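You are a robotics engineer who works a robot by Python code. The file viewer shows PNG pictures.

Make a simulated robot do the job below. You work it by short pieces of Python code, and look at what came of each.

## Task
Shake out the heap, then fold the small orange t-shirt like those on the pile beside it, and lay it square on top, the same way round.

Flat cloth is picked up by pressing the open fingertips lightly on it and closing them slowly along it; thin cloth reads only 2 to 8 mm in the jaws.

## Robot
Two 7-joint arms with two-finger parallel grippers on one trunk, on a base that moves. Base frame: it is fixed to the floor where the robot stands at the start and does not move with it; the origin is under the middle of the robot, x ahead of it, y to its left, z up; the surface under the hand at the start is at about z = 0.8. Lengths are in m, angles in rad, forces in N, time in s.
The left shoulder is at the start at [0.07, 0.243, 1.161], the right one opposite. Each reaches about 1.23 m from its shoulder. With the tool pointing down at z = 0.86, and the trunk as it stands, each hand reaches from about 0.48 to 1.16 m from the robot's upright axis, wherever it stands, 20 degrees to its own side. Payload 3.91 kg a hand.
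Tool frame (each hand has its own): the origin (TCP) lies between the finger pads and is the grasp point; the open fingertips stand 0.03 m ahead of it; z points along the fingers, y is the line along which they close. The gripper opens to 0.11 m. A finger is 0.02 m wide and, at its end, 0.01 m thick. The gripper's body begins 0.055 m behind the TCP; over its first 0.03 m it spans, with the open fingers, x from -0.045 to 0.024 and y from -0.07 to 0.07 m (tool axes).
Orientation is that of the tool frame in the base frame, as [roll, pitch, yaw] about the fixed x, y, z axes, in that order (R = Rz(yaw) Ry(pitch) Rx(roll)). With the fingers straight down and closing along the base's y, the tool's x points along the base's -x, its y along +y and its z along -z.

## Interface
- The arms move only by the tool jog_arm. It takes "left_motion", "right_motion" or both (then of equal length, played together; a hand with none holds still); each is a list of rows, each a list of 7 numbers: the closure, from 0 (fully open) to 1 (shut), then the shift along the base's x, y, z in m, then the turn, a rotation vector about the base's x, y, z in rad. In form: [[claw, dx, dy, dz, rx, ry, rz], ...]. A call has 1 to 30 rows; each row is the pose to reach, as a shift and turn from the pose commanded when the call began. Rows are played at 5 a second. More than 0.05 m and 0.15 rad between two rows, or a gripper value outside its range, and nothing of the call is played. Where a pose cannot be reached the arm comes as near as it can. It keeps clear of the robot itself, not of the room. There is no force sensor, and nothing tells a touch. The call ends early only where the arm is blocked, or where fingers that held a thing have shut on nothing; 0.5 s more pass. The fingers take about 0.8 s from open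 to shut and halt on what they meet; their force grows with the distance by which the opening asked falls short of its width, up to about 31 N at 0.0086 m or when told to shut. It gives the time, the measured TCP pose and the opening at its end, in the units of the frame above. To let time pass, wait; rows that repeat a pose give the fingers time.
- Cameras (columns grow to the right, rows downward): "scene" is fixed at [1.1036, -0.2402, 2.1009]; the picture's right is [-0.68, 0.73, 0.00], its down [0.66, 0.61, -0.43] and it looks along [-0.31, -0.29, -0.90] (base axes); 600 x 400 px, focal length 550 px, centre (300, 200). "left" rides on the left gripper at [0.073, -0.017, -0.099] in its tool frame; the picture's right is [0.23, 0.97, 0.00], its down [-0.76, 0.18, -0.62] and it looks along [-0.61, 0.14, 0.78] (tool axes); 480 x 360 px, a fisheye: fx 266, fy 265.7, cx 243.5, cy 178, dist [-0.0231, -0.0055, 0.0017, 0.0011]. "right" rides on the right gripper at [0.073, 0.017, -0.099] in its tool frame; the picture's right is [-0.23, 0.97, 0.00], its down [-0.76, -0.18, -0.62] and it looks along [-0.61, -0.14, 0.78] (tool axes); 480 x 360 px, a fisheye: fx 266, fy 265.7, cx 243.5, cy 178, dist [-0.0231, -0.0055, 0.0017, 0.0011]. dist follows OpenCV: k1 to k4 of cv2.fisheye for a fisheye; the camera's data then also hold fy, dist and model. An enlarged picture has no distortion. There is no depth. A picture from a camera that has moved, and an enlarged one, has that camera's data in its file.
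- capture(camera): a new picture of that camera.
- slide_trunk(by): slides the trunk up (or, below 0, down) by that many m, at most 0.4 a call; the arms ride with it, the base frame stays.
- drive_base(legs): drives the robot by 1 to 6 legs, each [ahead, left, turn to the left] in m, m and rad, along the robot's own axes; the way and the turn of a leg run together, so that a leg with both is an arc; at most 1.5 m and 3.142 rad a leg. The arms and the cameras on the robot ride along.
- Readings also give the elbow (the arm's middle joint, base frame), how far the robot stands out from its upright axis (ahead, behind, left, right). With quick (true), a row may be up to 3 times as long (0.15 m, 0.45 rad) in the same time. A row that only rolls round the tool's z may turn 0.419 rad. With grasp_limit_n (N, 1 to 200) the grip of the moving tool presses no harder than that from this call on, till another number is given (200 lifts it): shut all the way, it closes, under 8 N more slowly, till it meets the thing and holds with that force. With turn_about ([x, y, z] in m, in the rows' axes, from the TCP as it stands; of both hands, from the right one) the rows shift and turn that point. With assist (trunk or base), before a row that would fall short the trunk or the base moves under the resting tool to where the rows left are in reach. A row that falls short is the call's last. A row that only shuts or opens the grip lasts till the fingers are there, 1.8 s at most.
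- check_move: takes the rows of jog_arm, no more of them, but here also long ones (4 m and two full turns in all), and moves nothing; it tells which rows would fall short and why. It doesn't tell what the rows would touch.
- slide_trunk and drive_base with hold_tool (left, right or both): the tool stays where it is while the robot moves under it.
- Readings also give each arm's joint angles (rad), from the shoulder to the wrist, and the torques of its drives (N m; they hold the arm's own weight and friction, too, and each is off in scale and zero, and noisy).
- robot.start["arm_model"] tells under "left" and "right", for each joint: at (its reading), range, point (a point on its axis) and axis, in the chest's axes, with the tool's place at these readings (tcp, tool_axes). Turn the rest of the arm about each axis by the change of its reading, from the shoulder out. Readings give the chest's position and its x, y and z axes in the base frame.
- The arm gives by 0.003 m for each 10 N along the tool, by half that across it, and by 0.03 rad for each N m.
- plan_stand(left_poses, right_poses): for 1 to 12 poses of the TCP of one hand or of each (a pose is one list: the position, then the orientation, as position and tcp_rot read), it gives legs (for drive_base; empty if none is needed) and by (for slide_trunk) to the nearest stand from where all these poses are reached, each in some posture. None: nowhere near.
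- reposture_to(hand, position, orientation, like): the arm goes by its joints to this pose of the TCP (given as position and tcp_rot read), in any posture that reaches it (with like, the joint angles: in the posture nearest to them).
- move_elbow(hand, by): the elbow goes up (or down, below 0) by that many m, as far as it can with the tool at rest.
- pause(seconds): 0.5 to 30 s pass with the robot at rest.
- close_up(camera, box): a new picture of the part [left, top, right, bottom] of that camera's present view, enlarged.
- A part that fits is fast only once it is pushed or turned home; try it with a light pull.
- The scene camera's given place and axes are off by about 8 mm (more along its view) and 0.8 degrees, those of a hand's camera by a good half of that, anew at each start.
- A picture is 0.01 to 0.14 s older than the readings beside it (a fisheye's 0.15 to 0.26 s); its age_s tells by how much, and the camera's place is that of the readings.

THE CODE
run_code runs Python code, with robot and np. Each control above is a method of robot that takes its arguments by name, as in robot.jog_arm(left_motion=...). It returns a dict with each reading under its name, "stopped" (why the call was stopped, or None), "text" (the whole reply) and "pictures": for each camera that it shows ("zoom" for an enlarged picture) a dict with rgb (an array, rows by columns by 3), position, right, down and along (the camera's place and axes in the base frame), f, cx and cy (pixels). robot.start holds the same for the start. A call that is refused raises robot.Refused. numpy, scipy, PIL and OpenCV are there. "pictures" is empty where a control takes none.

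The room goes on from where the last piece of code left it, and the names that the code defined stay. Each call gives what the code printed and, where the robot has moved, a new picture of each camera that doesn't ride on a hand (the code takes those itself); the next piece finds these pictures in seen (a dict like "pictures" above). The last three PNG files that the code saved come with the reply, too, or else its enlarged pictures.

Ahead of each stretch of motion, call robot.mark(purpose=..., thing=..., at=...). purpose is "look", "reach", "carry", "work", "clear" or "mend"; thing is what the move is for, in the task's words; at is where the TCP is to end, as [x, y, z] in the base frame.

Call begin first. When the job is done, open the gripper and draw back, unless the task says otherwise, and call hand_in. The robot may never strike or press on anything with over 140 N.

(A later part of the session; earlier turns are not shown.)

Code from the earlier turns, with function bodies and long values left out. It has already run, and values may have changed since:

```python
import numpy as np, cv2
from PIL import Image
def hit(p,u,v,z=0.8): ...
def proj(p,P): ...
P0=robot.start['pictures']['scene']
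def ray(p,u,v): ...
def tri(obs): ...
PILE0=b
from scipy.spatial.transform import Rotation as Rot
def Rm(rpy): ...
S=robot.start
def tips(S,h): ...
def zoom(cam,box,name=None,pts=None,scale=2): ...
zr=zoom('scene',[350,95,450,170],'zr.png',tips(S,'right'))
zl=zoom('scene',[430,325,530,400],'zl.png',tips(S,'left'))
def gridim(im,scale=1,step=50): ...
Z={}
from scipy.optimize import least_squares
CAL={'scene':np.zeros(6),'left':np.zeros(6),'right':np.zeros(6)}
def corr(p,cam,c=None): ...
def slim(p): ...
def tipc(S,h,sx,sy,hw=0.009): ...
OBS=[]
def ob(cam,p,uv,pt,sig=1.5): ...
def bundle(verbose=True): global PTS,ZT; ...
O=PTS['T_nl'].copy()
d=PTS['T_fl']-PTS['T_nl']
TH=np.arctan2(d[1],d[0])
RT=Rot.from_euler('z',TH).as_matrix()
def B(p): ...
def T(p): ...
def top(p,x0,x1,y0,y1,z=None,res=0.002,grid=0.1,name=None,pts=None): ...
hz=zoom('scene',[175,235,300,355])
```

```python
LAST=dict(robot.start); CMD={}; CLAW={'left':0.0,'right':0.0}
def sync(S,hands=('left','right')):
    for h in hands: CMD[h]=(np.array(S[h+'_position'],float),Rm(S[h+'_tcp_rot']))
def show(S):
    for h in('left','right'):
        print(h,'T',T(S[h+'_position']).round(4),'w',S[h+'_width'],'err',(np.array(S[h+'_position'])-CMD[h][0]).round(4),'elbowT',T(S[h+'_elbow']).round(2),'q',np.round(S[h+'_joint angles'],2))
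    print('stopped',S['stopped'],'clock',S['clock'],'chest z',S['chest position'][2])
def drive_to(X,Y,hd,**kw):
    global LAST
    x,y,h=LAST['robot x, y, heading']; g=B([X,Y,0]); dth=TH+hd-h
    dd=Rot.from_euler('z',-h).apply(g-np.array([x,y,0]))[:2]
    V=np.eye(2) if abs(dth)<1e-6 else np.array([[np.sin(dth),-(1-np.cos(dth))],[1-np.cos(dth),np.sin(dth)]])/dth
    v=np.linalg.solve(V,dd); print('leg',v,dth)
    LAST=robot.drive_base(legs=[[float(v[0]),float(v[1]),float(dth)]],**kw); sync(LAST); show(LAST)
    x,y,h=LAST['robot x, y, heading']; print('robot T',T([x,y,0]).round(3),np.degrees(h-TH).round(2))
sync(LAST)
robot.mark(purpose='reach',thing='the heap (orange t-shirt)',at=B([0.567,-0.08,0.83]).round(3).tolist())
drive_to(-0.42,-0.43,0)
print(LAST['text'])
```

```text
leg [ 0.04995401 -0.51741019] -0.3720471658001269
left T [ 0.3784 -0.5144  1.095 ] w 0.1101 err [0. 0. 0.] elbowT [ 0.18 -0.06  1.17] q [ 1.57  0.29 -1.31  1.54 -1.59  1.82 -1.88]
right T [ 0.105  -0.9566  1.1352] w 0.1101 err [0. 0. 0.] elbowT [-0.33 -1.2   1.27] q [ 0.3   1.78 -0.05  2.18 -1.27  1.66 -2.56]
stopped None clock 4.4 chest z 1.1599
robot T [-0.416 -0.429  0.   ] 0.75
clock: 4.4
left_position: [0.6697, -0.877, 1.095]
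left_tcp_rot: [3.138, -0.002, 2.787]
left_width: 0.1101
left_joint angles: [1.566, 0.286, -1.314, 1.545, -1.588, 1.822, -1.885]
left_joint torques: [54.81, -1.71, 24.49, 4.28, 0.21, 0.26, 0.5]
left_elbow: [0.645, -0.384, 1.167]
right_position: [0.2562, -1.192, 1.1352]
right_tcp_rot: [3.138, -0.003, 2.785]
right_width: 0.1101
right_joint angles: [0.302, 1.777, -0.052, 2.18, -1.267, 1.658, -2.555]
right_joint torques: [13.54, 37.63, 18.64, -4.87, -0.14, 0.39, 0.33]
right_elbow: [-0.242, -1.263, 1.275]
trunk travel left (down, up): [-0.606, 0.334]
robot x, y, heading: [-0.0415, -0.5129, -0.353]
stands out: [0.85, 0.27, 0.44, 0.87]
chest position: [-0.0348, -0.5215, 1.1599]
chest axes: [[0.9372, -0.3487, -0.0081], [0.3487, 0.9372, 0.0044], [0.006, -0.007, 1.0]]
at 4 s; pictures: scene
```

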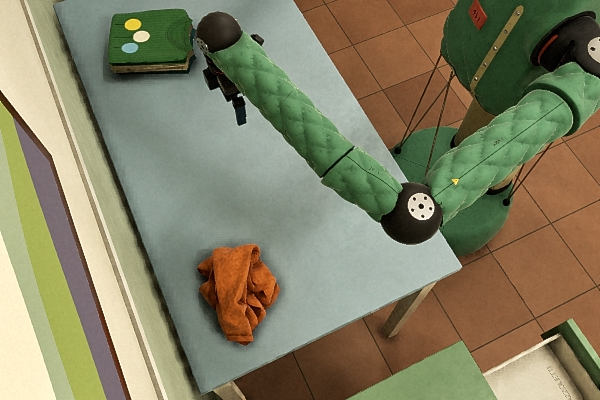

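```python
def cap(cam): return robot.capture(camera=cam)['pictures'][cam]
l2=cap('left'); r2=cap('right'); S2=dict(LAST)
Image.fromarray(np.hstack([cv2.resize(l2['rgb'],None,fx=2,fy=2,interpolation=cv2.INTER_CUBIC),cv2.resize(r2['rgb'],None,fx=2,fy=2,interpolation=cv2.INTER_CUBIC)])).save('lr.png')
zs=zoom('scene',[190,60,290,135],'zs.png')
print(proj(corr(zs,'scene'),np.array([tipc(S2,'left',a,b,0.0096) for a in(-1,1) for b in (-1,1)]))*2)
```

```text
[[374.25464898 302.38493076]
 [573.94050286 678.98578537]
 [455.06264283 270.73253345]
 [657.00416615 645.12862751]]
at 4 s; pictures: lr.png, zs.png
```

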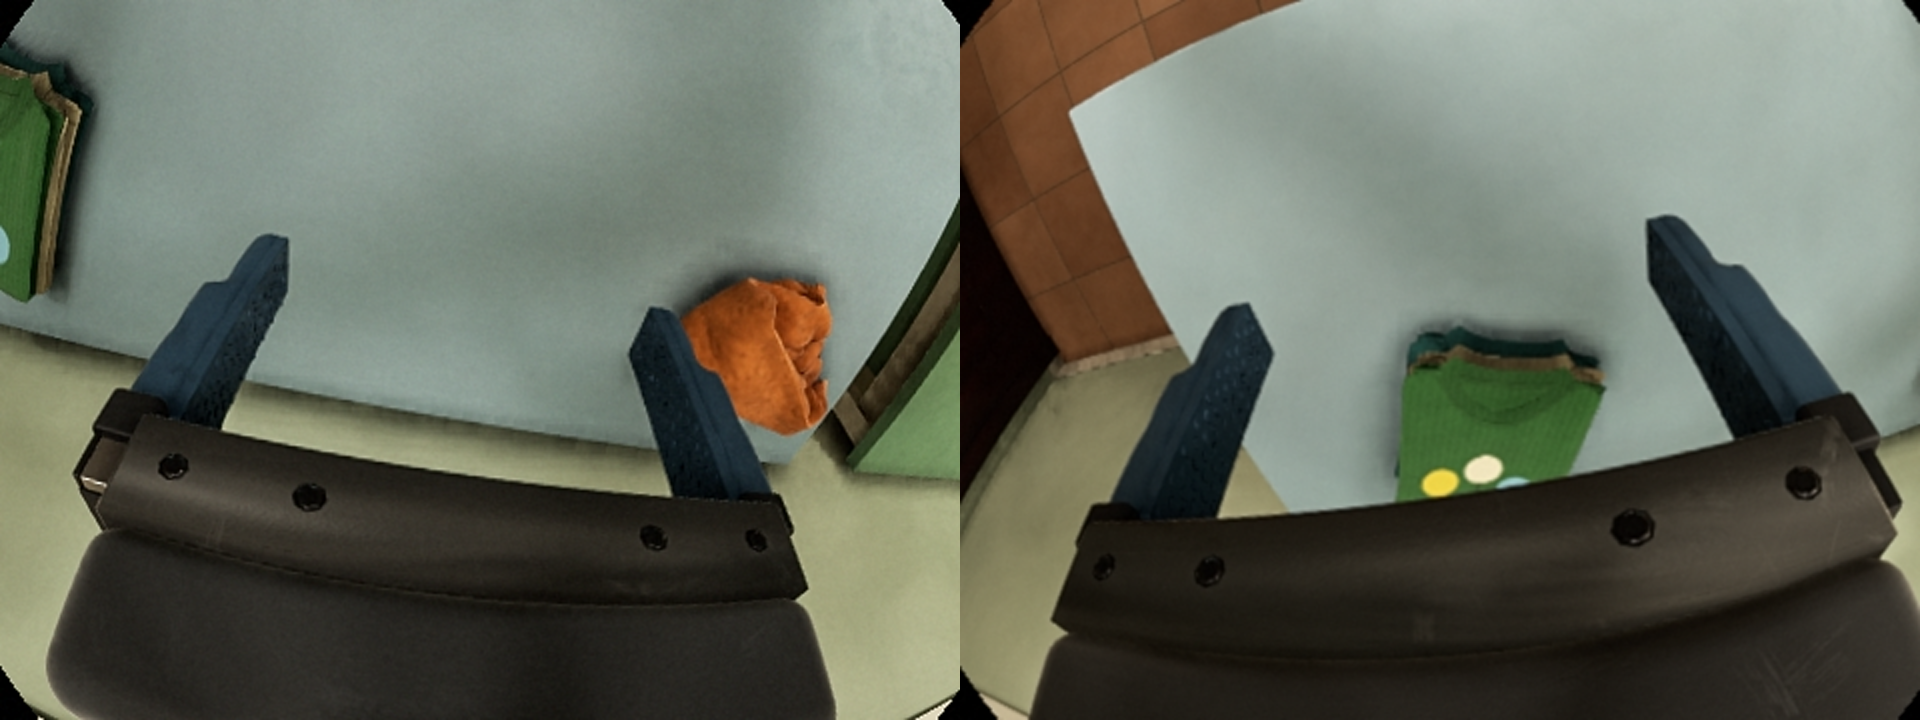

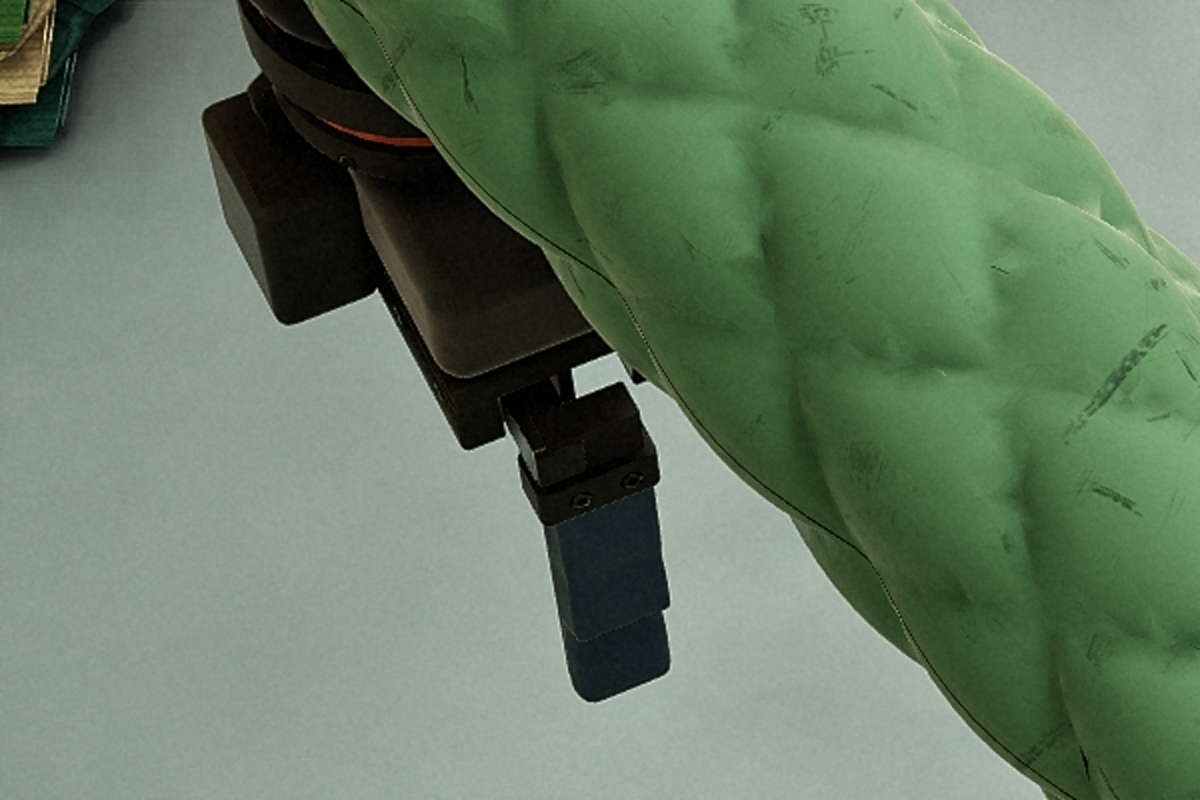

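```python
Z['r2p']=zoom('right',[210,150,335,260],'a.png')
Z['l2p']=zoom('left',[0,10,70,160],'b.png')
Z['l2h']=zoom('left',[330,125,440,240],'c.png')
```

```text
at 4 s; pictures: a.png, b.png, c.png
```

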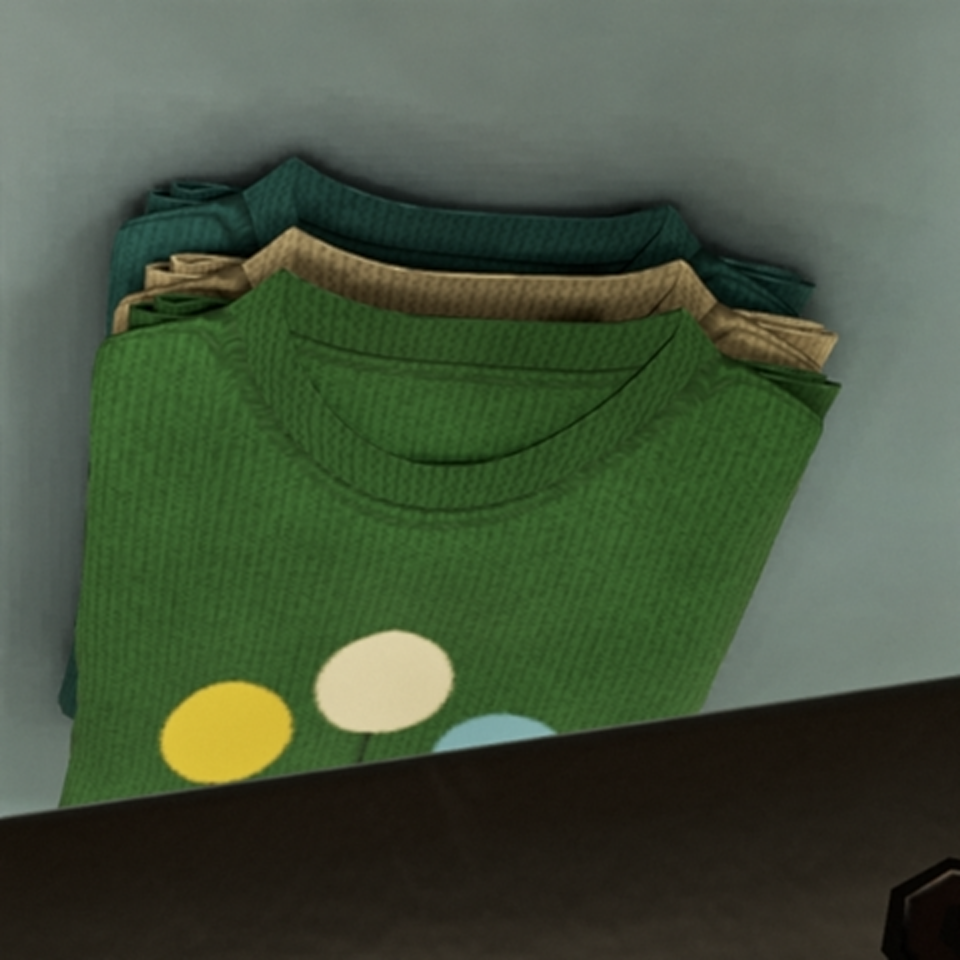

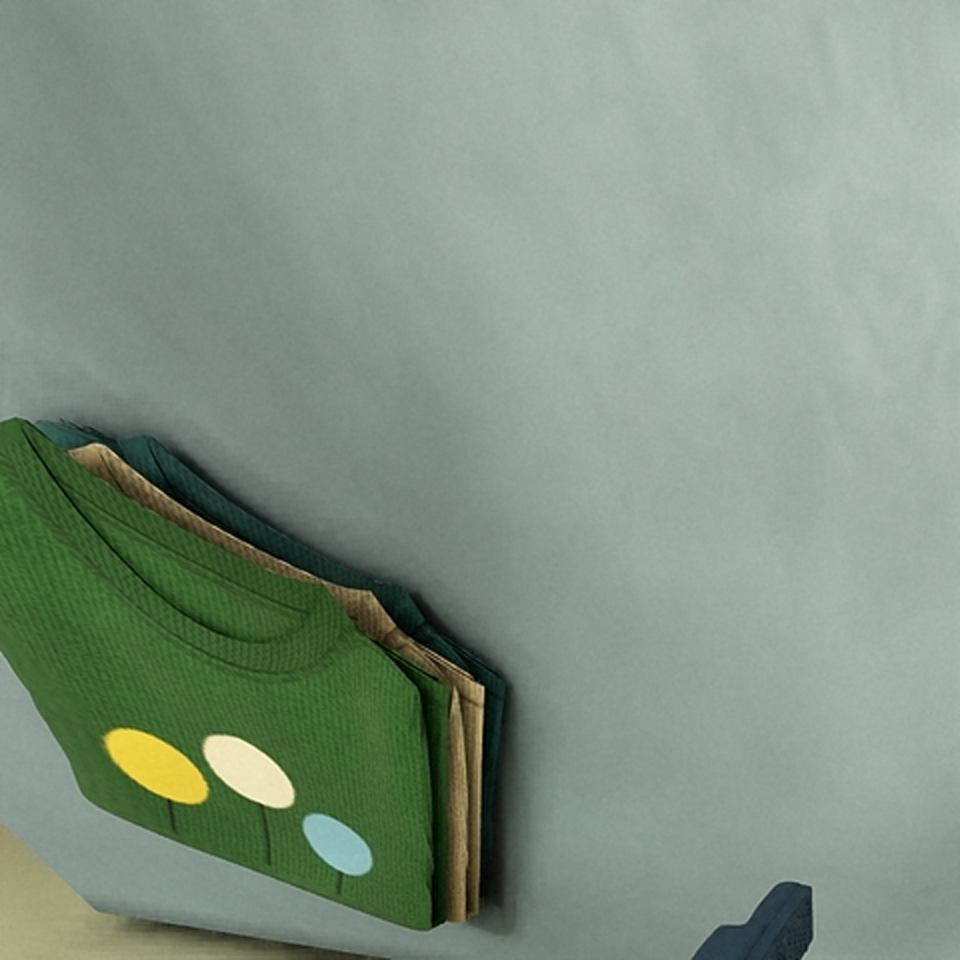

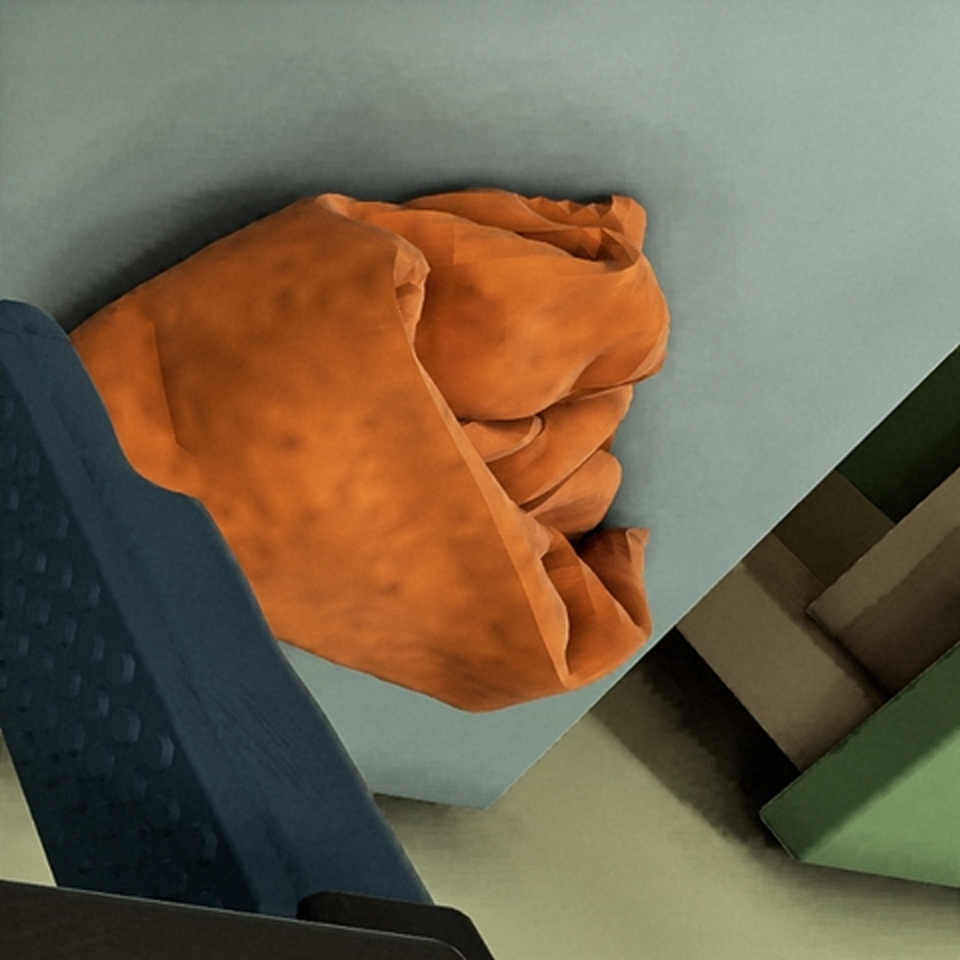

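```python
def ob2(cam,p,uv,pt,sig=1.5): ob(cam,p,(uv[0]/2-0.25,uv[1]/2-0.25),pt,sig)
ob2('scene',PILE0,(408,206),'yel',2); ob2('scene',PILE0,(495,324),'crm',2); ob2('scene',PILE0,(378,439),'blu',2)
ob2('scene',PILE0,(1009,168),'colR',2); ob2('scene',PILE0,(1013,442),'colL',2); ob2('scene',PILE0,(1052,273),'dkR',2); ob2('scene',PILE0,(1048,545),'dkL',2)
ob2('right',Z['r2p'],(227,732),'yel'); ob2('right',Z['r2p'],(384,681),'crm'); ob2('right',Z['r2p'],(284,267),'colR'); ob2('right',Z['r2p'],(684,307),'colL'); ob2('right',Z['r2p'],(294,155),'dkR',2); ob2('right',Z['r2p'],(672,204),'dkL',2)
ob2('left',Z['l2p'],(157,767),'yel'); ob2('left',Z['l2p'],(249,772),'crm'); ob2('left',Z['l2p'],(338,845),'blu'); ob2('left',Z['l2p'],(18,417),'colR',2); ob2('left',Z['l2p'],(328,583),'colL',2); ob2('left',Z['l2p'],(149,435),'dkR',2); ob2('left',Z['l2p'],(406,586),'dkL',2)
ob2('left',Z['l2h'],(487,808),'T_fl',2)
bundle()
for k,v in PTS.items(): print(k,T(v).round(4))
```

```text
scene [ 0.0061 -0.0019 -0.0077 -0.0101 -0.0105 -0.0001] [0.0026 0.0029 0.002  0.0035 0.0034 0.0022]
left [-0.0025  0.0035  0.0082  0.0042 -0.004  -0.0074] [0.0038 0.0026 0.0018 0.0005 0.0009 0.0009]
right [-0.001   0.0079  0.0046 -0.001  -0.0032  0.0069] [0.0033 0.0038 0.0027 0.0006 0.0008 0.0009]
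zt,hw,dz [ 7.949e-01  9.600e-03 -2.000e-04] [0.0021 0.0002 0.001 ]
{'T_fl': array([ 1.1537, -0.5109,  0.7949]), 'T_nl': array([ 0.501 , -0.2594,  0.7949]), 'blu': array([ 0.6493, -1.3583,  0.8546]), 'colL': array([ 0.5206, -1.2288,  0.8477]), 'colR': array([ 0.4506, -1.307 ,  0.85  ]), 'crm': array([ 0.5981, -1.3667,  0.8547]), 'dkL': array([ 0.5204, -1.2238,  0.8069]), 'dkR': array([ 0.4483, -1.3011,  0.808 ]), 'dress': array([ 0.646 , -0.1535,  0.7792]), 'slv': array([ 0.9892, -0.5069,  0.8057]), 'yel': array([ 0.5879, -1.4171,  0.8583])}
[ 0.1 -0.2 -0.1 -0.4 -1.1 -1.3  0.8  0.5  0.2 -0.4  0.1 -0.6 -0.2  0.2
 -0.1  0.7  0.1  0.  -0.1 -0.1  0.   0.   0.2 -0.   1.  -0.1 -0.4  0.3
 -0.   0.5 -0.5 -0.8 -2.1  0.2  1.5 -1.2  0.   0.  -0.  -0.   0.6  0.3
  0.3  0.4  0.   0.3  0.2 -0.6 -0.3  0.4  0.1 -0.5 -0.1  0.1 -0.4  0.5
 -0.2  0.3 -0.   0.2  0.1 -0.3  0.   0.   0.1 -0.3  0.2  0.2 -0.1 -0.
 -0.3  0.   0.6 -0.2 -0.9  0.3  0.5 -0.  -0.4  0.3  0.1  0.3]
T_fl [6.992e-01 7.000e-04 7.949e-01]
T_nl [-2.000e-04  1.900e-03  7.949e-01]
blu [ 0.5316 -0.9711  0.8546]
colL [ 0.3651 -0.8962  0.8477]
colR [ 0.3276 -0.9944  0.85  ]
crm [ 0.4868 -0.9973  0.8547]
dkL [ 0.363  -0.8917  0.8069]
dkR [ 0.3234 -0.9897  0.808 ]
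dress [0.0973 0.1527 0.7792]
slv [ 0.5442 -0.0545  0.8057]
yel [ 0.4953 -1.048   0.8583]
at 4 s; pictures: none, as the robot has not moved
```

```python
from scipy.interpolate import PchipInterpolator, CubicHermiteSpline, CubicSpline
RDOWN=np.diag([-1.,1,-1])
def ORI(yaw,tx=0,ty=0):
    """table-frame orientation: yaw (deg) of a down-pointing tool, then tilt (deg) about table X and Y. ty<0: fingers point to +X; tx>0: fingers point to +Y"""
    return RT@Rot.from_rotvec(np.radians([tx,ty,0])).as_matrix()@Rot.from_euler('z',np.radians(yaw)).as_matrix()@RDOWN
def path(h,wps,n=None):
    """wps: (row, posT or None, R or None, claw or None). returns absolute poses per row"""
    p0,R0=CMD[h]; ts=[0];ps=[T(p0)];Rs=[R0];cs=[CLAW[h]]
    for t,p,R,c in wps:
        ts.append(t); ps.append(ps[-1] if p is None else np.array(p,float)); Rs.append(Rs[-1] if R is None else R); cs.append(cs[-1] if c is None else c)
    ts=np.array(ts,float); ps=np.array(ps)
    rv=np.array([Rot.from_matrix(R@R0.T).as_rotvec() for R in Rs])
    def sp(y):
        d=PchipInterpolator(ts,y).derivative()(ts); d[0]*=0.3; d[-1]*=0.0
        return CubicHermiteSpline(ts,y,d)
    tt=np.minimum(np.arange(1,(n or int(ts[-1]))+1),ts[-1])
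    P=sp(ps)(tt); V=sp(rv)(tt); C=np.interp(tt,ts,cs)
    return [(B(P[i]),Rot.from_rotvec(V[i]).as_matrix()@R0,float(C[i])) for i in range(len(tt))]
def rows(h,poses):
    p0,R0=CMD[h]
    return [[round(c,4)]+[round(float(x),5) for x in p-p0]+[round(float(x),5) for x in Rot.from_matrix(R@R0.T).as_rotvec()] for p,R,c in poses]
def steps(h,poses):
    pp=[CMD[h]]+[(p,R) for p,R,c in poses]
    return max(np.linalg.norm(a[0]-b[0]) for a,b in zip(pp,pp[1:])),max(Rot.from_matrix(a[1]@b[1].T).magnitude() for a,b in zip(pp,pp[1:]))
def play(PL,check=False,**kw):
    global LAST
    n=max(len(v) for v in PL.values())
    for h in PL: PL[h]=PL[h]+[PL[h][-1]]*(n-len(PL[h])); print(h,'rows',n,'max step %.3f m %.3f rad'%steps(h,PL[h]))
    if check:
        idx=np.unique(np.linspace(0,n-1,min(n,30)).round().astype(int))
        r_=robot.check_move(**{h+'_motion':rows(h,[PL[h][i] for i in idx]) for h in PL}); print(r_['text']); return r_
    lim=(0.15,0.45) if kw.get('quick') else (0.05,0.15)
    for h in PL:
        s=steps(h,PL[h]); assert s[0]<=lim[0] and s[1]<=lim[1],('too fast',h,s)
    for i in range(0,n,30):
        LAST=robot.jog_arm(**{h+'_motion':rows(h,PL[h][i:i+30]) for h in PL},**kw)
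        for h in PL:
            p,R,c=PL[h][min(i+29,n-1)]; CMD[h]=(p,R); CLAW[h]=c
        if LAST['stopped']: print(LAST['text']); break
    show(LAST); return LAST
def move(left=None,right=None,check=False,**kw):
    W={h:w for h,w in(('left',left),('right',right)) if w}
    n=int(max(w[-1][0] for w in W.values()))
    return play({h:path(h,w,n) for h,w in W.items()},check,**kw)
def mark(purpose,thing,at): robot.mark(purpose=purpose,thing=thing,at=B(at).round(3).tolist())
ZG=ZT+0.03   # TCP height with the fingertips on the table
move(left=[(14,[0.567,-0.085,0.93],ORI(67),0.18),(18,[0.567,-0.085,ZG],None,None),(26,[0.5,-0.15,1.1],None,None),(40,[0.33,-0.3,1.5],ORI(90),None)],check=True)
move(left=[(14,[0.567,-0.085,0.93],ORI(-113),0.18),(18,[0.567,-0.085,ZG],None,None),(26,[0.5,-0.15,1.1],None,None),(40,[0.33,-0.3,1.5],ORI(-90),None)],check=True);
```

```text
left rows 40 max step 0.048 m 0.114 rad
every row is in reach
left rows 40 max step 0.048 m 0.195 rad
left hand would fall short: row 5, 6, 7, 8, 9, 10, 11, 12, 13, 14, 15, 16, 17, 18, 19, 20, 21, 22, 23, 24, 25, 26, 27, 28, 29, 30 (row 5: joint 7 at its end (1 is at the shoulder); short by 0.024 m and 0.105 rad; another posture of the arm reaches the last pose; with assist the robot looks for a place from which the rows are in reach)
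at 4 s; pictures: scene
```

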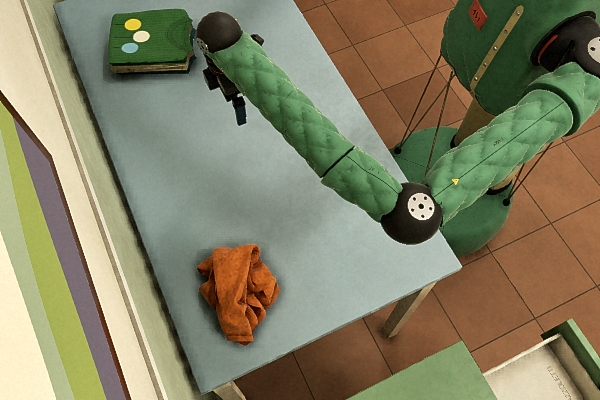

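```python
mark('reach','the heap (sleeve of the orange t-shirt)',[0.567,-0.085,ZG])
move(left=[(10,[0.53,-0.17,1.0],ORI(55),0.12),(15,[0.567,-0.085,0.90],ORI(67),0.18)])
def handview(h,name,pts=None,scale=2):
    p=cap(h); im=cv2.resize(p['rgb'],None,fx=scale,fy=scale,interpolation=cv2.INTER_CUBIC)
    if pts is not None:
        for q in proj(corr(p,h),B(np.array(pts))): cv2.circle(im,(int(q[0]*scale+0.5),int(q[1]*scale+0.5)),3,(255,0,255),-1)
    if name: Image.fromarray(im).save(name)
    return p,im
def footprint(h,pos,R,w,z=None):
    z=ZT if z is None else z
    Rt=RT.T@R
    return [np.append((np.array(pos)+Rt@np.array([x,s*(w/2+y),0.03]))[:2],z) for s in(-1,1) for x in(-0.01,0.01) for y in (0,0.01)]
l3,_=handview('left','a.png',footprint('left',[0.567,-0.085,ZG],ORI(67),0.09))
print(LAST['left_joint torques'])
```

```text
left rows 15 max step 0.048 m 0.118 rad
left T [ 0.5658 -0.0834  0.9009] w 0.0899 err [-0.0005  0.0019  0.0009] elbowT [0.1  0.12 1.1 ] q [ 1.42  0.65 -1.42  1.15 -1.7   1.57 -1.49]
right T [ 0.1055 -0.9555  1.1353] w 0.1101 err [0.0008 0.0008 0.0001] elbowT [-0.34 -1.2   1.27] q [ 0.32  1.77 -0.07  2.18 -1.27  1.66 -2.56]
stopped None clock 8.5 chest z 1.1599
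[57.24, 0.68, 22.97, 4.78, 0.31, 0.28, 0.39]
at 9 s; pictures: scene, a.png
```

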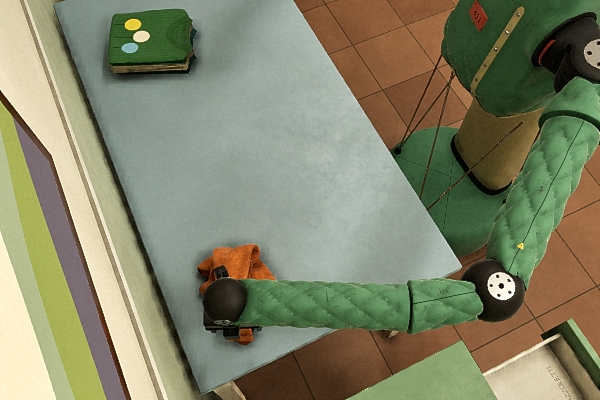

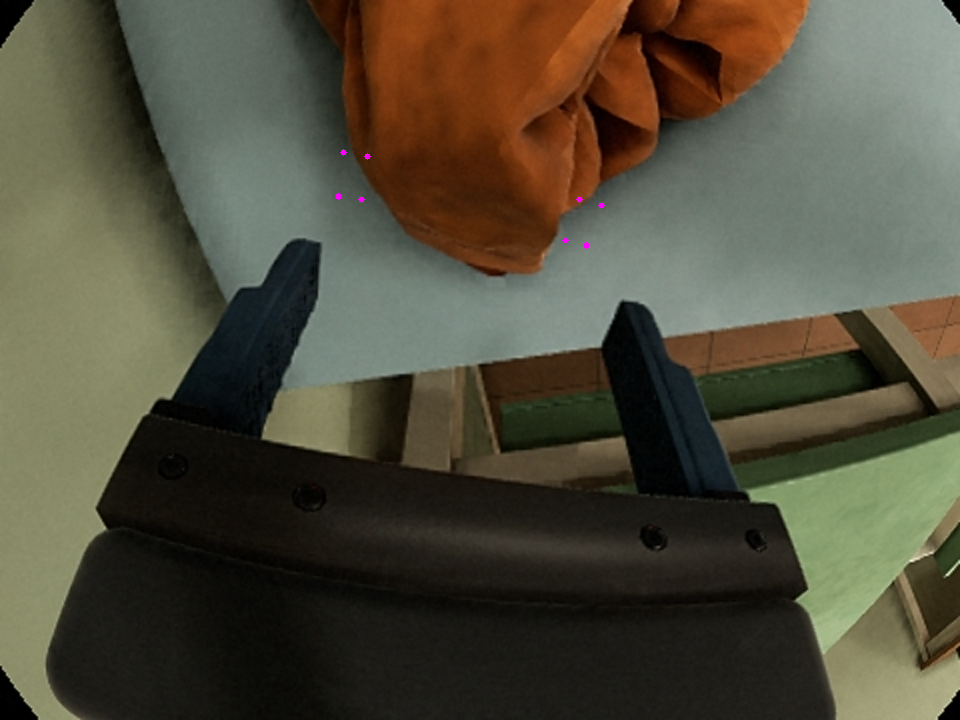

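```python
move(left=[(5,[0.569,-0.082,ZG+0.001],None,0.18),(11,None,None,1.0)])
print(LAST['left_joint torques'])
l4,_=handview('left','a.png')
```

```text
left rows 11 max step 0.020 m 0.000 rad
left T [ 0.5683 -0.0806  0.83  ] w 0.0061 err [-0.0002  0.0016  0.0041] elbowT [0.1  0.11 1.07] q [ 1.36  0.63 -1.44  1.1  -1.73  1.49 -1.52]
right T [ 0.1053 -0.9557  1.1352] w 0.1101 err [0.0006 0.0007 0.    ] elbowT [-0.34 -1.2   1.27] q [ 0.31  1.77 -0.06  2.18 -1.27  1.66 -2.56]
stopped None clock 17.7 chest z 1.1599
[49.09, 2.46, 19.15, 5.49, 0.45, 0.71, 0.64]
at 18 s; pictures: scene, a.png
```

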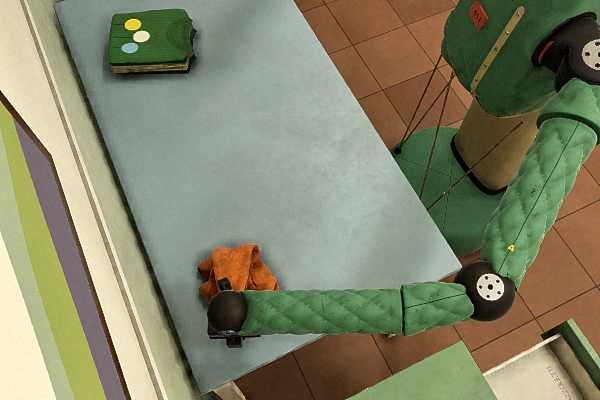

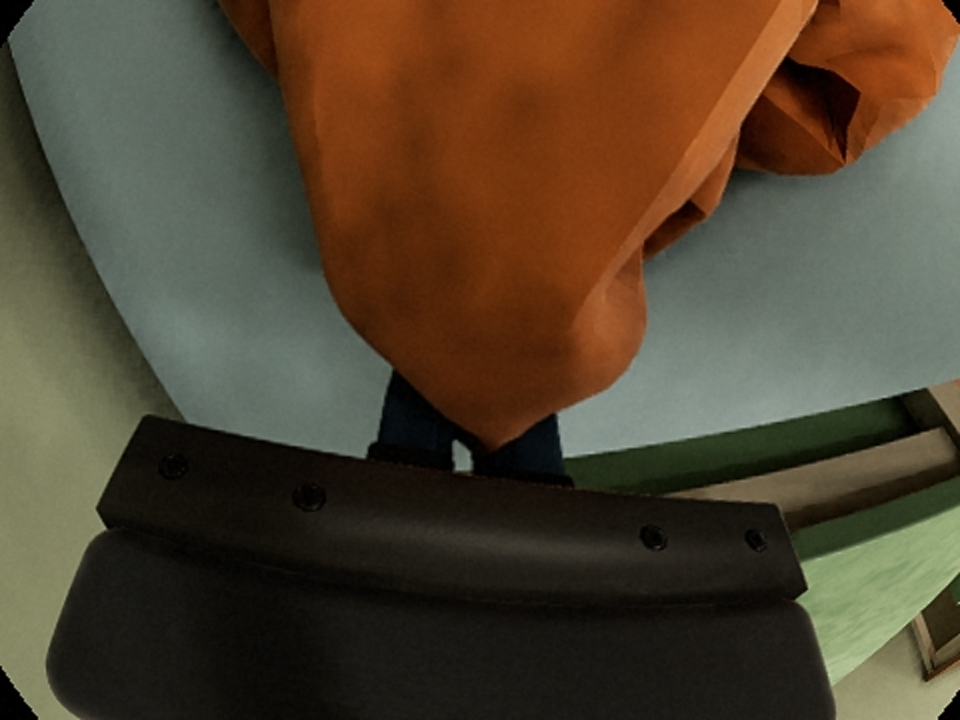

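```python
ZG=0.829
mark('work','shake out the heap (orange t-shirt)',[0.33,-0.33,1.5])
move(left=[(8,[0.54,-0.13,1.10],None,None),(21,[0.33,-0.33,1.53],ORI(90,0,-25),None)])
p0,R0=CMD['left']
seq=[(0,0,0.07),(0,0,-0.05),(0,0,0.07),(0,0,-0.05),(0,0,0.07),(0,0,-0.05),(0,0,0),(0,0,0)]
seq=[(0,0,0.05),(0,0,0.1),(0,0,-0.04),(0,0,-0.04),(0,0,0.1),(0,0,0.1),(0,0,-0.04),(0,0,-0.04),(0,0,0.1),(0,0,0.1),(0,0,-0.03),(0,0,-0.03)]
PL={'left':[(p0+RT@np.array(s),R0,1.0) for s in seq]}
r_=play(PL,check=True)
if 'every row' in r_['text'] and LAST['left_width']>0.001: play(PL,quick=True)
```

```text
left rows 21 max step 0.053 m 0.068 rad
Traceback (most recent call last):
  File "code16", line 4, in <module>
    move(left=[(8,[0.54,-0.13,1.10],None,None),(21,[0.33,-0.33,1.53],ORI(90,0,-25),None)])
    ~~~~^^^^^^^^^^^^^^^^^^^^^^^^^^^^^^^^^^^^^^^^^^^^^^^^^^^^^^^^^^^^^^^^^^^^^^^^^^^^^^^^^^
  File "code13", line 45, in move
    return play({h:path(h,w,n) for h,w in W.items()},check,**kw)
  File "code13", line 35, in play
    s=steps(h,PL[h]); assert s[0]<=lim[0] and s[1]<=lim[1],('too fast',h,s)
                             ^^^^^^^^^^^^^^^^^^^^^^^^^^^^^
AssertionError: ('too fast', 'left', (np.float64(0.053269701703756035), 0.06802622484147532))
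at 18 s; pictures: none, as the robot has not moved
```

```python
def move(left=None,right=None,check=False,**kw):
    W={h:w for h,w in(('left',left),('right',right)) if w}
    lim=(0.149,0.449) if kw.get('quick') else (0.0495,0.149)
    n0=int(max(w[-1][0] for w in W.values()))
    for n in range(n0,4*n0):
        k=n/n0; PL={h:path(h,[(t*k,p,R,c) for t,p,R,c in w],n) for h,w in W.items()}
        if all(s[0]<=lim[0] and s[1]<=lim[1] for s in [steps(h,PL[h]) for h in PL]): break
    return play(PL,check,**kw)
mark('work','shake out the heap (orange t-shirt)',[0.33,-0.33,1.5])
move(left=[(8,[0.54,-0.13,1.10],None,None),(21,[0.33,-0.33,1.53],ORI(90,0,-25),None)])
p0,R0=CMD['left']
seq=[(0,0,0.05),(0,0,0.1),(0,0,-0.04),(0,0,-0.04),(0,0,0.1),(0,0,0.1),(0,0,-0.04),(0,0,-0.04),(0,0,0.1),(0,0,0.1),(0,0,-0.03),(0,0,-0.03)]
PL={'left':[(p0+RT@np.array(s),R0,1.0) for s in seq]}
r_=play(PL,check=True)
if 'every row' in r_['text'] and LAST['left_width']>0.001: play(PL,quick=True)
```

```text
left rows 23 max step 0.049 m 0.062 rad
left T [ 0.3286 -0.3286  1.5319] w 0.0061 err [-0.0009  0.0018  0.0019] elbowT [0.02 0.06 1.47] q [ 2.26  0.53 -1.47  1.49 -1.37  1.81 -0.58]
right T [ 0.1051 -0.9559  1.135 ] w 0.1101 err [ 0.0003  0.0006 -0.0002] elbowT [-0.33 -1.2   1.27] q [ 0.3   1.78 -0.05  2.18 -1.27  1.66 -2.56]
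stopped None clock 23.5 chest z 1.1595
left rows 12 max step 0.140 m 0.000 rad
every row is in reach
left rows 12 max step 0.140 m 0.000 rad
left T [ 0.3285 -0.328   1.5018] w 0.0061 err [-0.0007  0.0024  0.0018] elbowT [-0.    0.07  1.49] q [ 2.33  0.56 -1.62  1.56 -1.3   1.69 -0.57]
right T [ 0.1046 -0.9566  1.135 ] w 0.1101 err [-0.0004  0.0001 -0.0002] elbowT [-0.33 -1.2   1.27] q [ 0.3   1.77 -0.06  2.18 -1.27  1.66 -2.56]
stopped None clock 27.6 chest z 1.1606
at 28 s; pictures: scene
```

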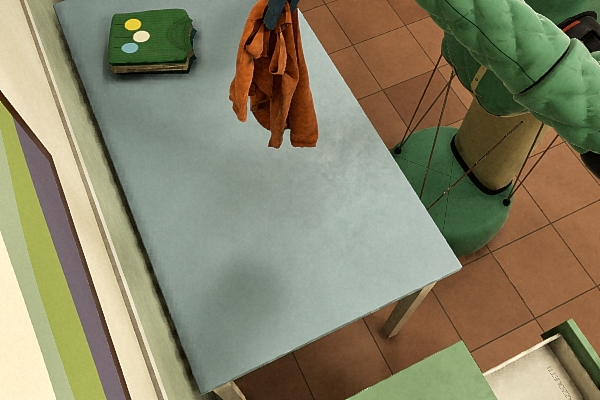

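```python
h1=zoom('scene',[190,0,350,160],'a.png',scale=3)
l5,a_=handview('left',None); r5,b_=handview('right',None)
Image.fromarray(np.hstack([a_,b_])).save('lr.png')
```

```text
at 31 s; pictures: a.png, lr.png
```

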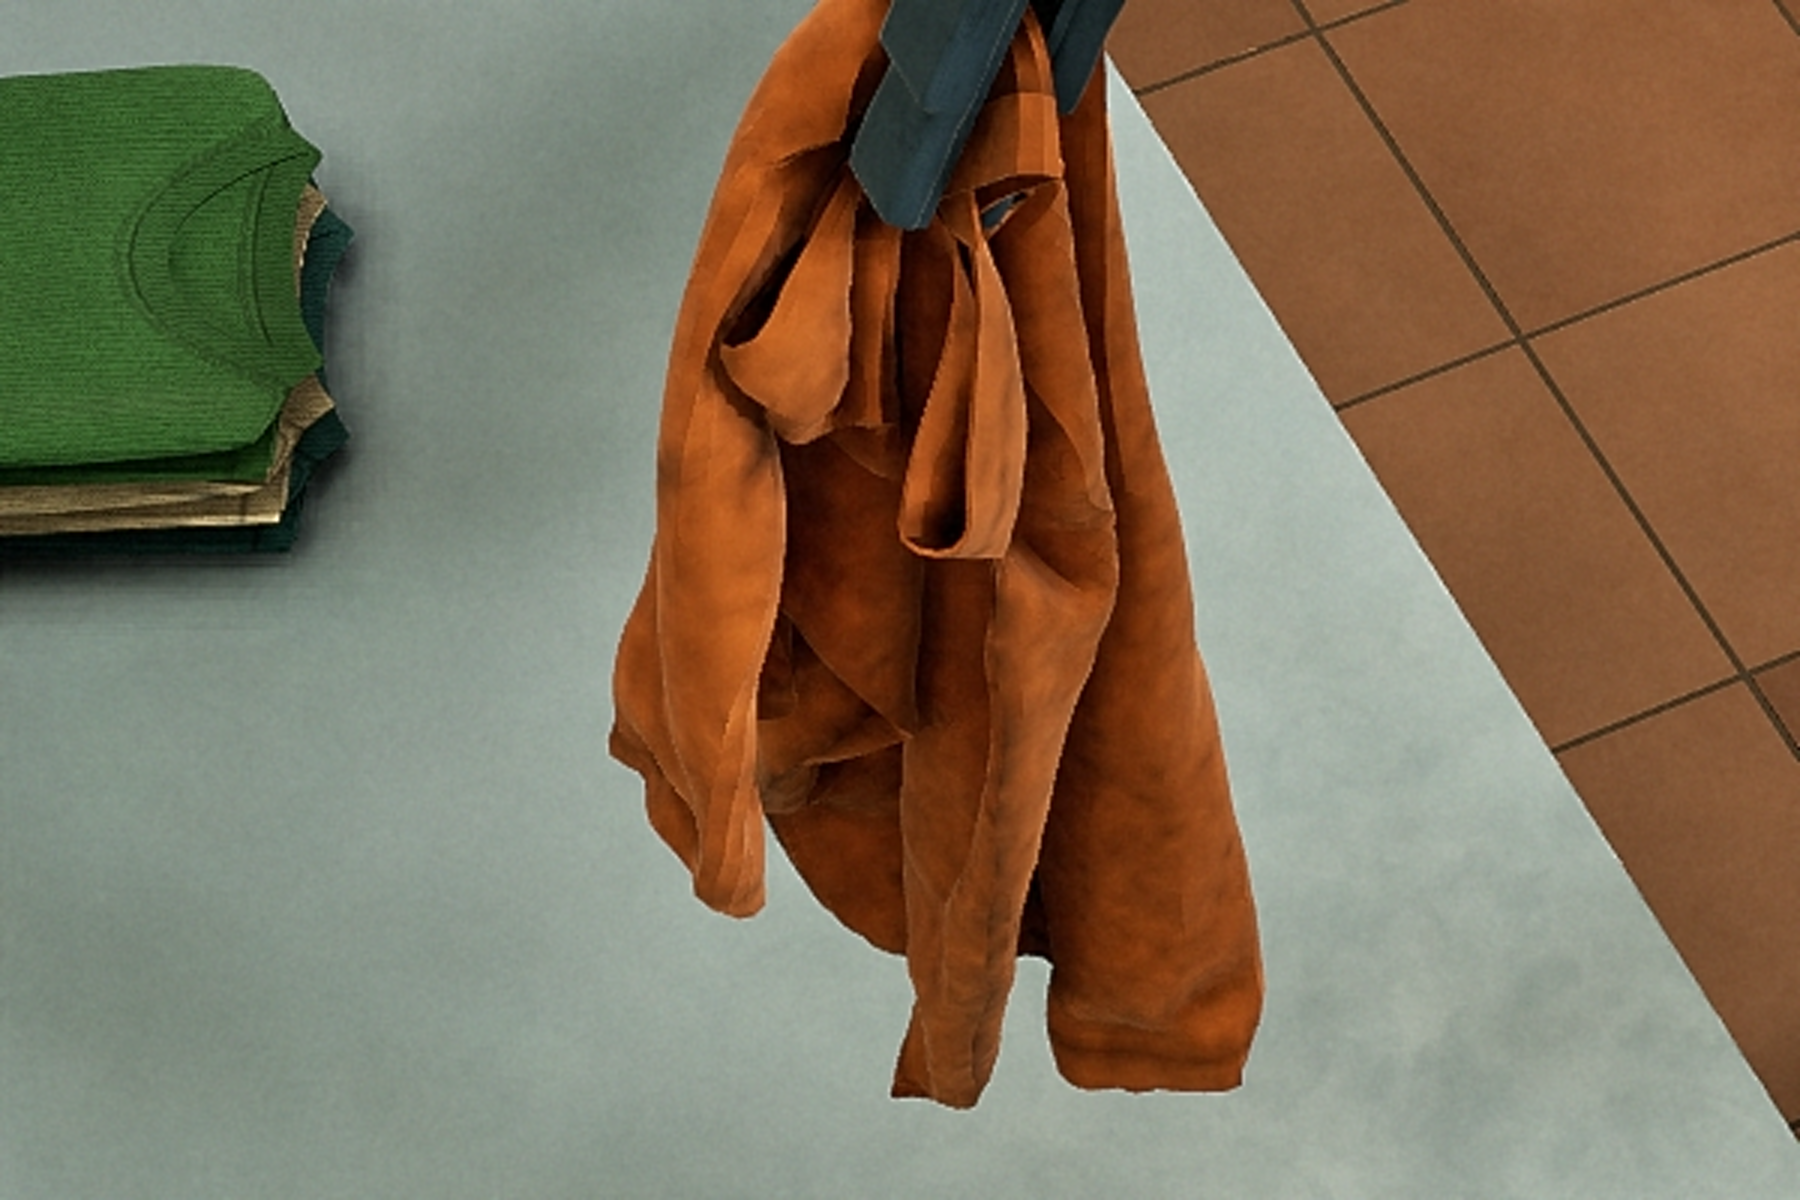

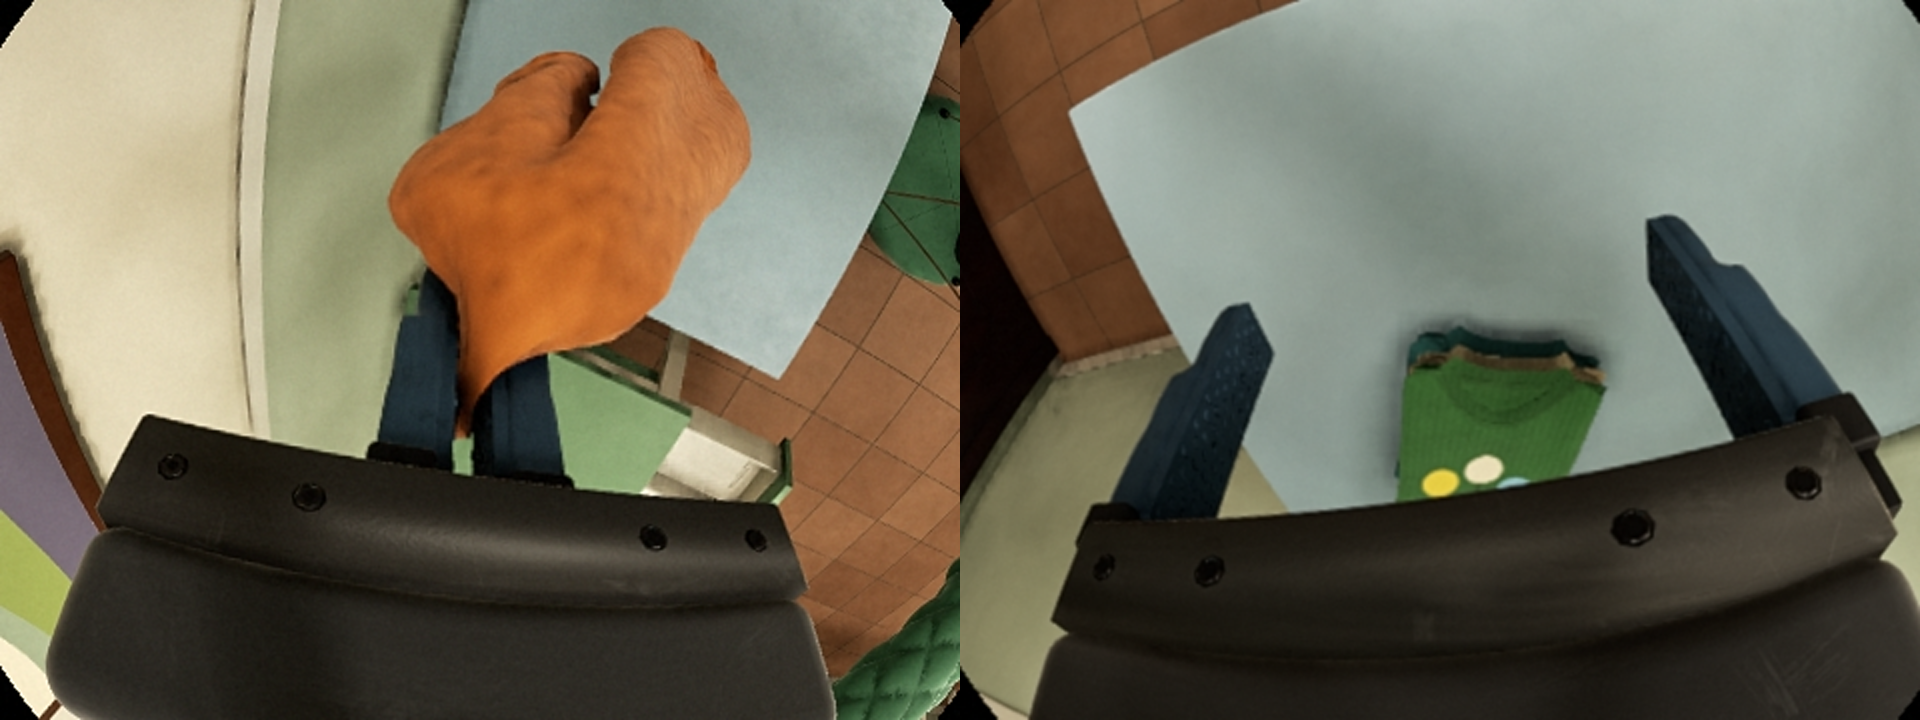

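```python
W=[(14,[0.27,-0.72,1.22],ORI(85,58,0),0.2)]
r_=move(right=W,check=True)
if 'every row' in r_['text']:
    mark('reach','second sleeve of the orange t-shirt',[0.27,-0.72,1.22])
    move(right=W)
    r6,b_=handview('right','b.png')
```

```text
right rows 17 max step 0.025 m 0.145 rad
right hand would fall short: row 8, 9, 10, 11, 12, 13, 14, 15, 16, 17 (row 8: joint 1, 7 at its end (1 is at the shoulder); short by 0.022 m and 0.14 rad; another posture of the arm reaches the last pose; with assist the robot looks for a place from which the rows are in reach)
at 31 s; pictures: scene
```

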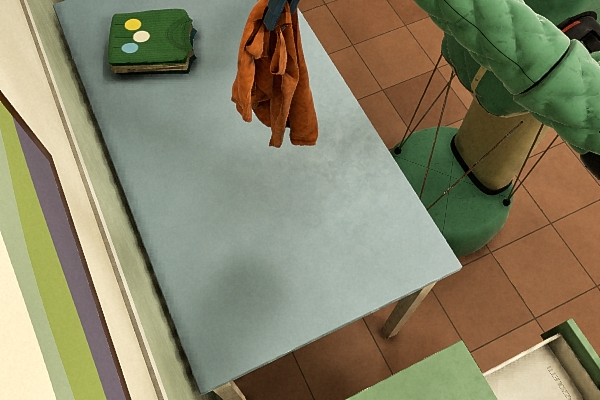

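```python
def AIM(heading,pitch,roll=0):
    """fingers point along heading (deg from table +X), pitch deg below the horizontal; roll 0: camera on top, closing line level"""
    return RT@Rot.from_euler('z',heading,degrees=True).as_matrix()@Rot.from_euler('y',pitch-90,degrees=True).as_matrix()@Rot.from_euler('z',180+roll,degrees=True).as_matrix()@RDOWN
print((RT.T@AIM(75,0)).round(2))
W=[(14,[0.24,-0.70,1.33],AIM(75,0),0.2)]
r_=move(right=W,check=True)
if 'every row' in r_['text']:
    mark('reach','second sleeve of the orange t-shirt',[0.24,-0.70,1.33])
    move(right=W)
    r6,b_=handview('right','b.png')
```

```text
[[ 0.    0.97  0.26]
 [ 0.   -0.26  0.97]
 [ 1.   -0.   -0.  ]]
right rows 22 max step 0.023 m 0.146 rad
every row is in reach
right rows 22 max step 0.023 m 0.146 rad
left T [ 0.3298 -0.327   1.501 ] w 0.0061 err [0.0008 0.0029 0.001 ] elbowT [-0.    0.07  1.49] q [ 2.33  0.56 -1.62  1.56 -1.3   1.69 -0.57]
right T [ 0.2375 -0.6987  1.3314] w 0.088 err [-0.0019  0.0022  0.0014] elbowT [-0.23 -1.16  1.35] q [-0.36  1.95  0.52  2.09  0.46  0.63 -1.68]
stopped None clock 36.0 chest z 1.1604
at 36 s; pictures: scene, b.png
```

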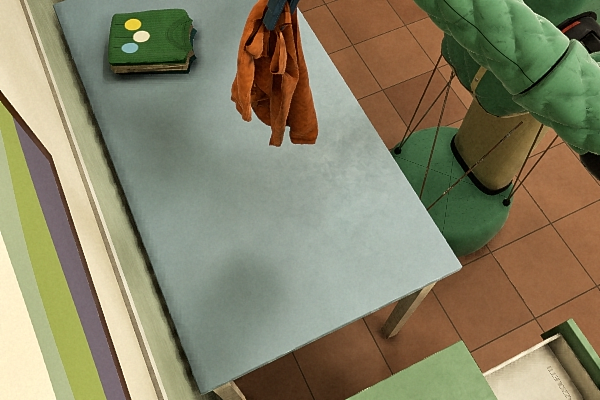

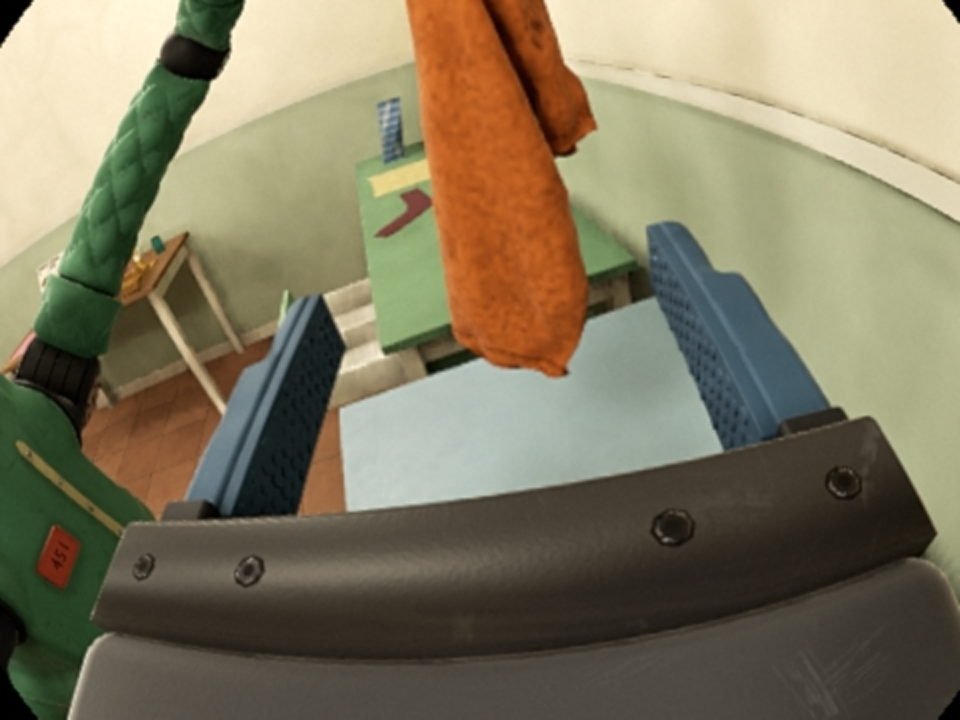

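```python
h2r=zoom('right',[170,0,350,200],'a.png',scale=2.5)
h2s=zoom('scene',[222,60,330,155],'b.png',scale=3)
h2t=zoom('scene',[222,0,330,80],'c.png',scale=2.5)
```

```text
at 37 s; pictures: a.png, b.png, c.png
```

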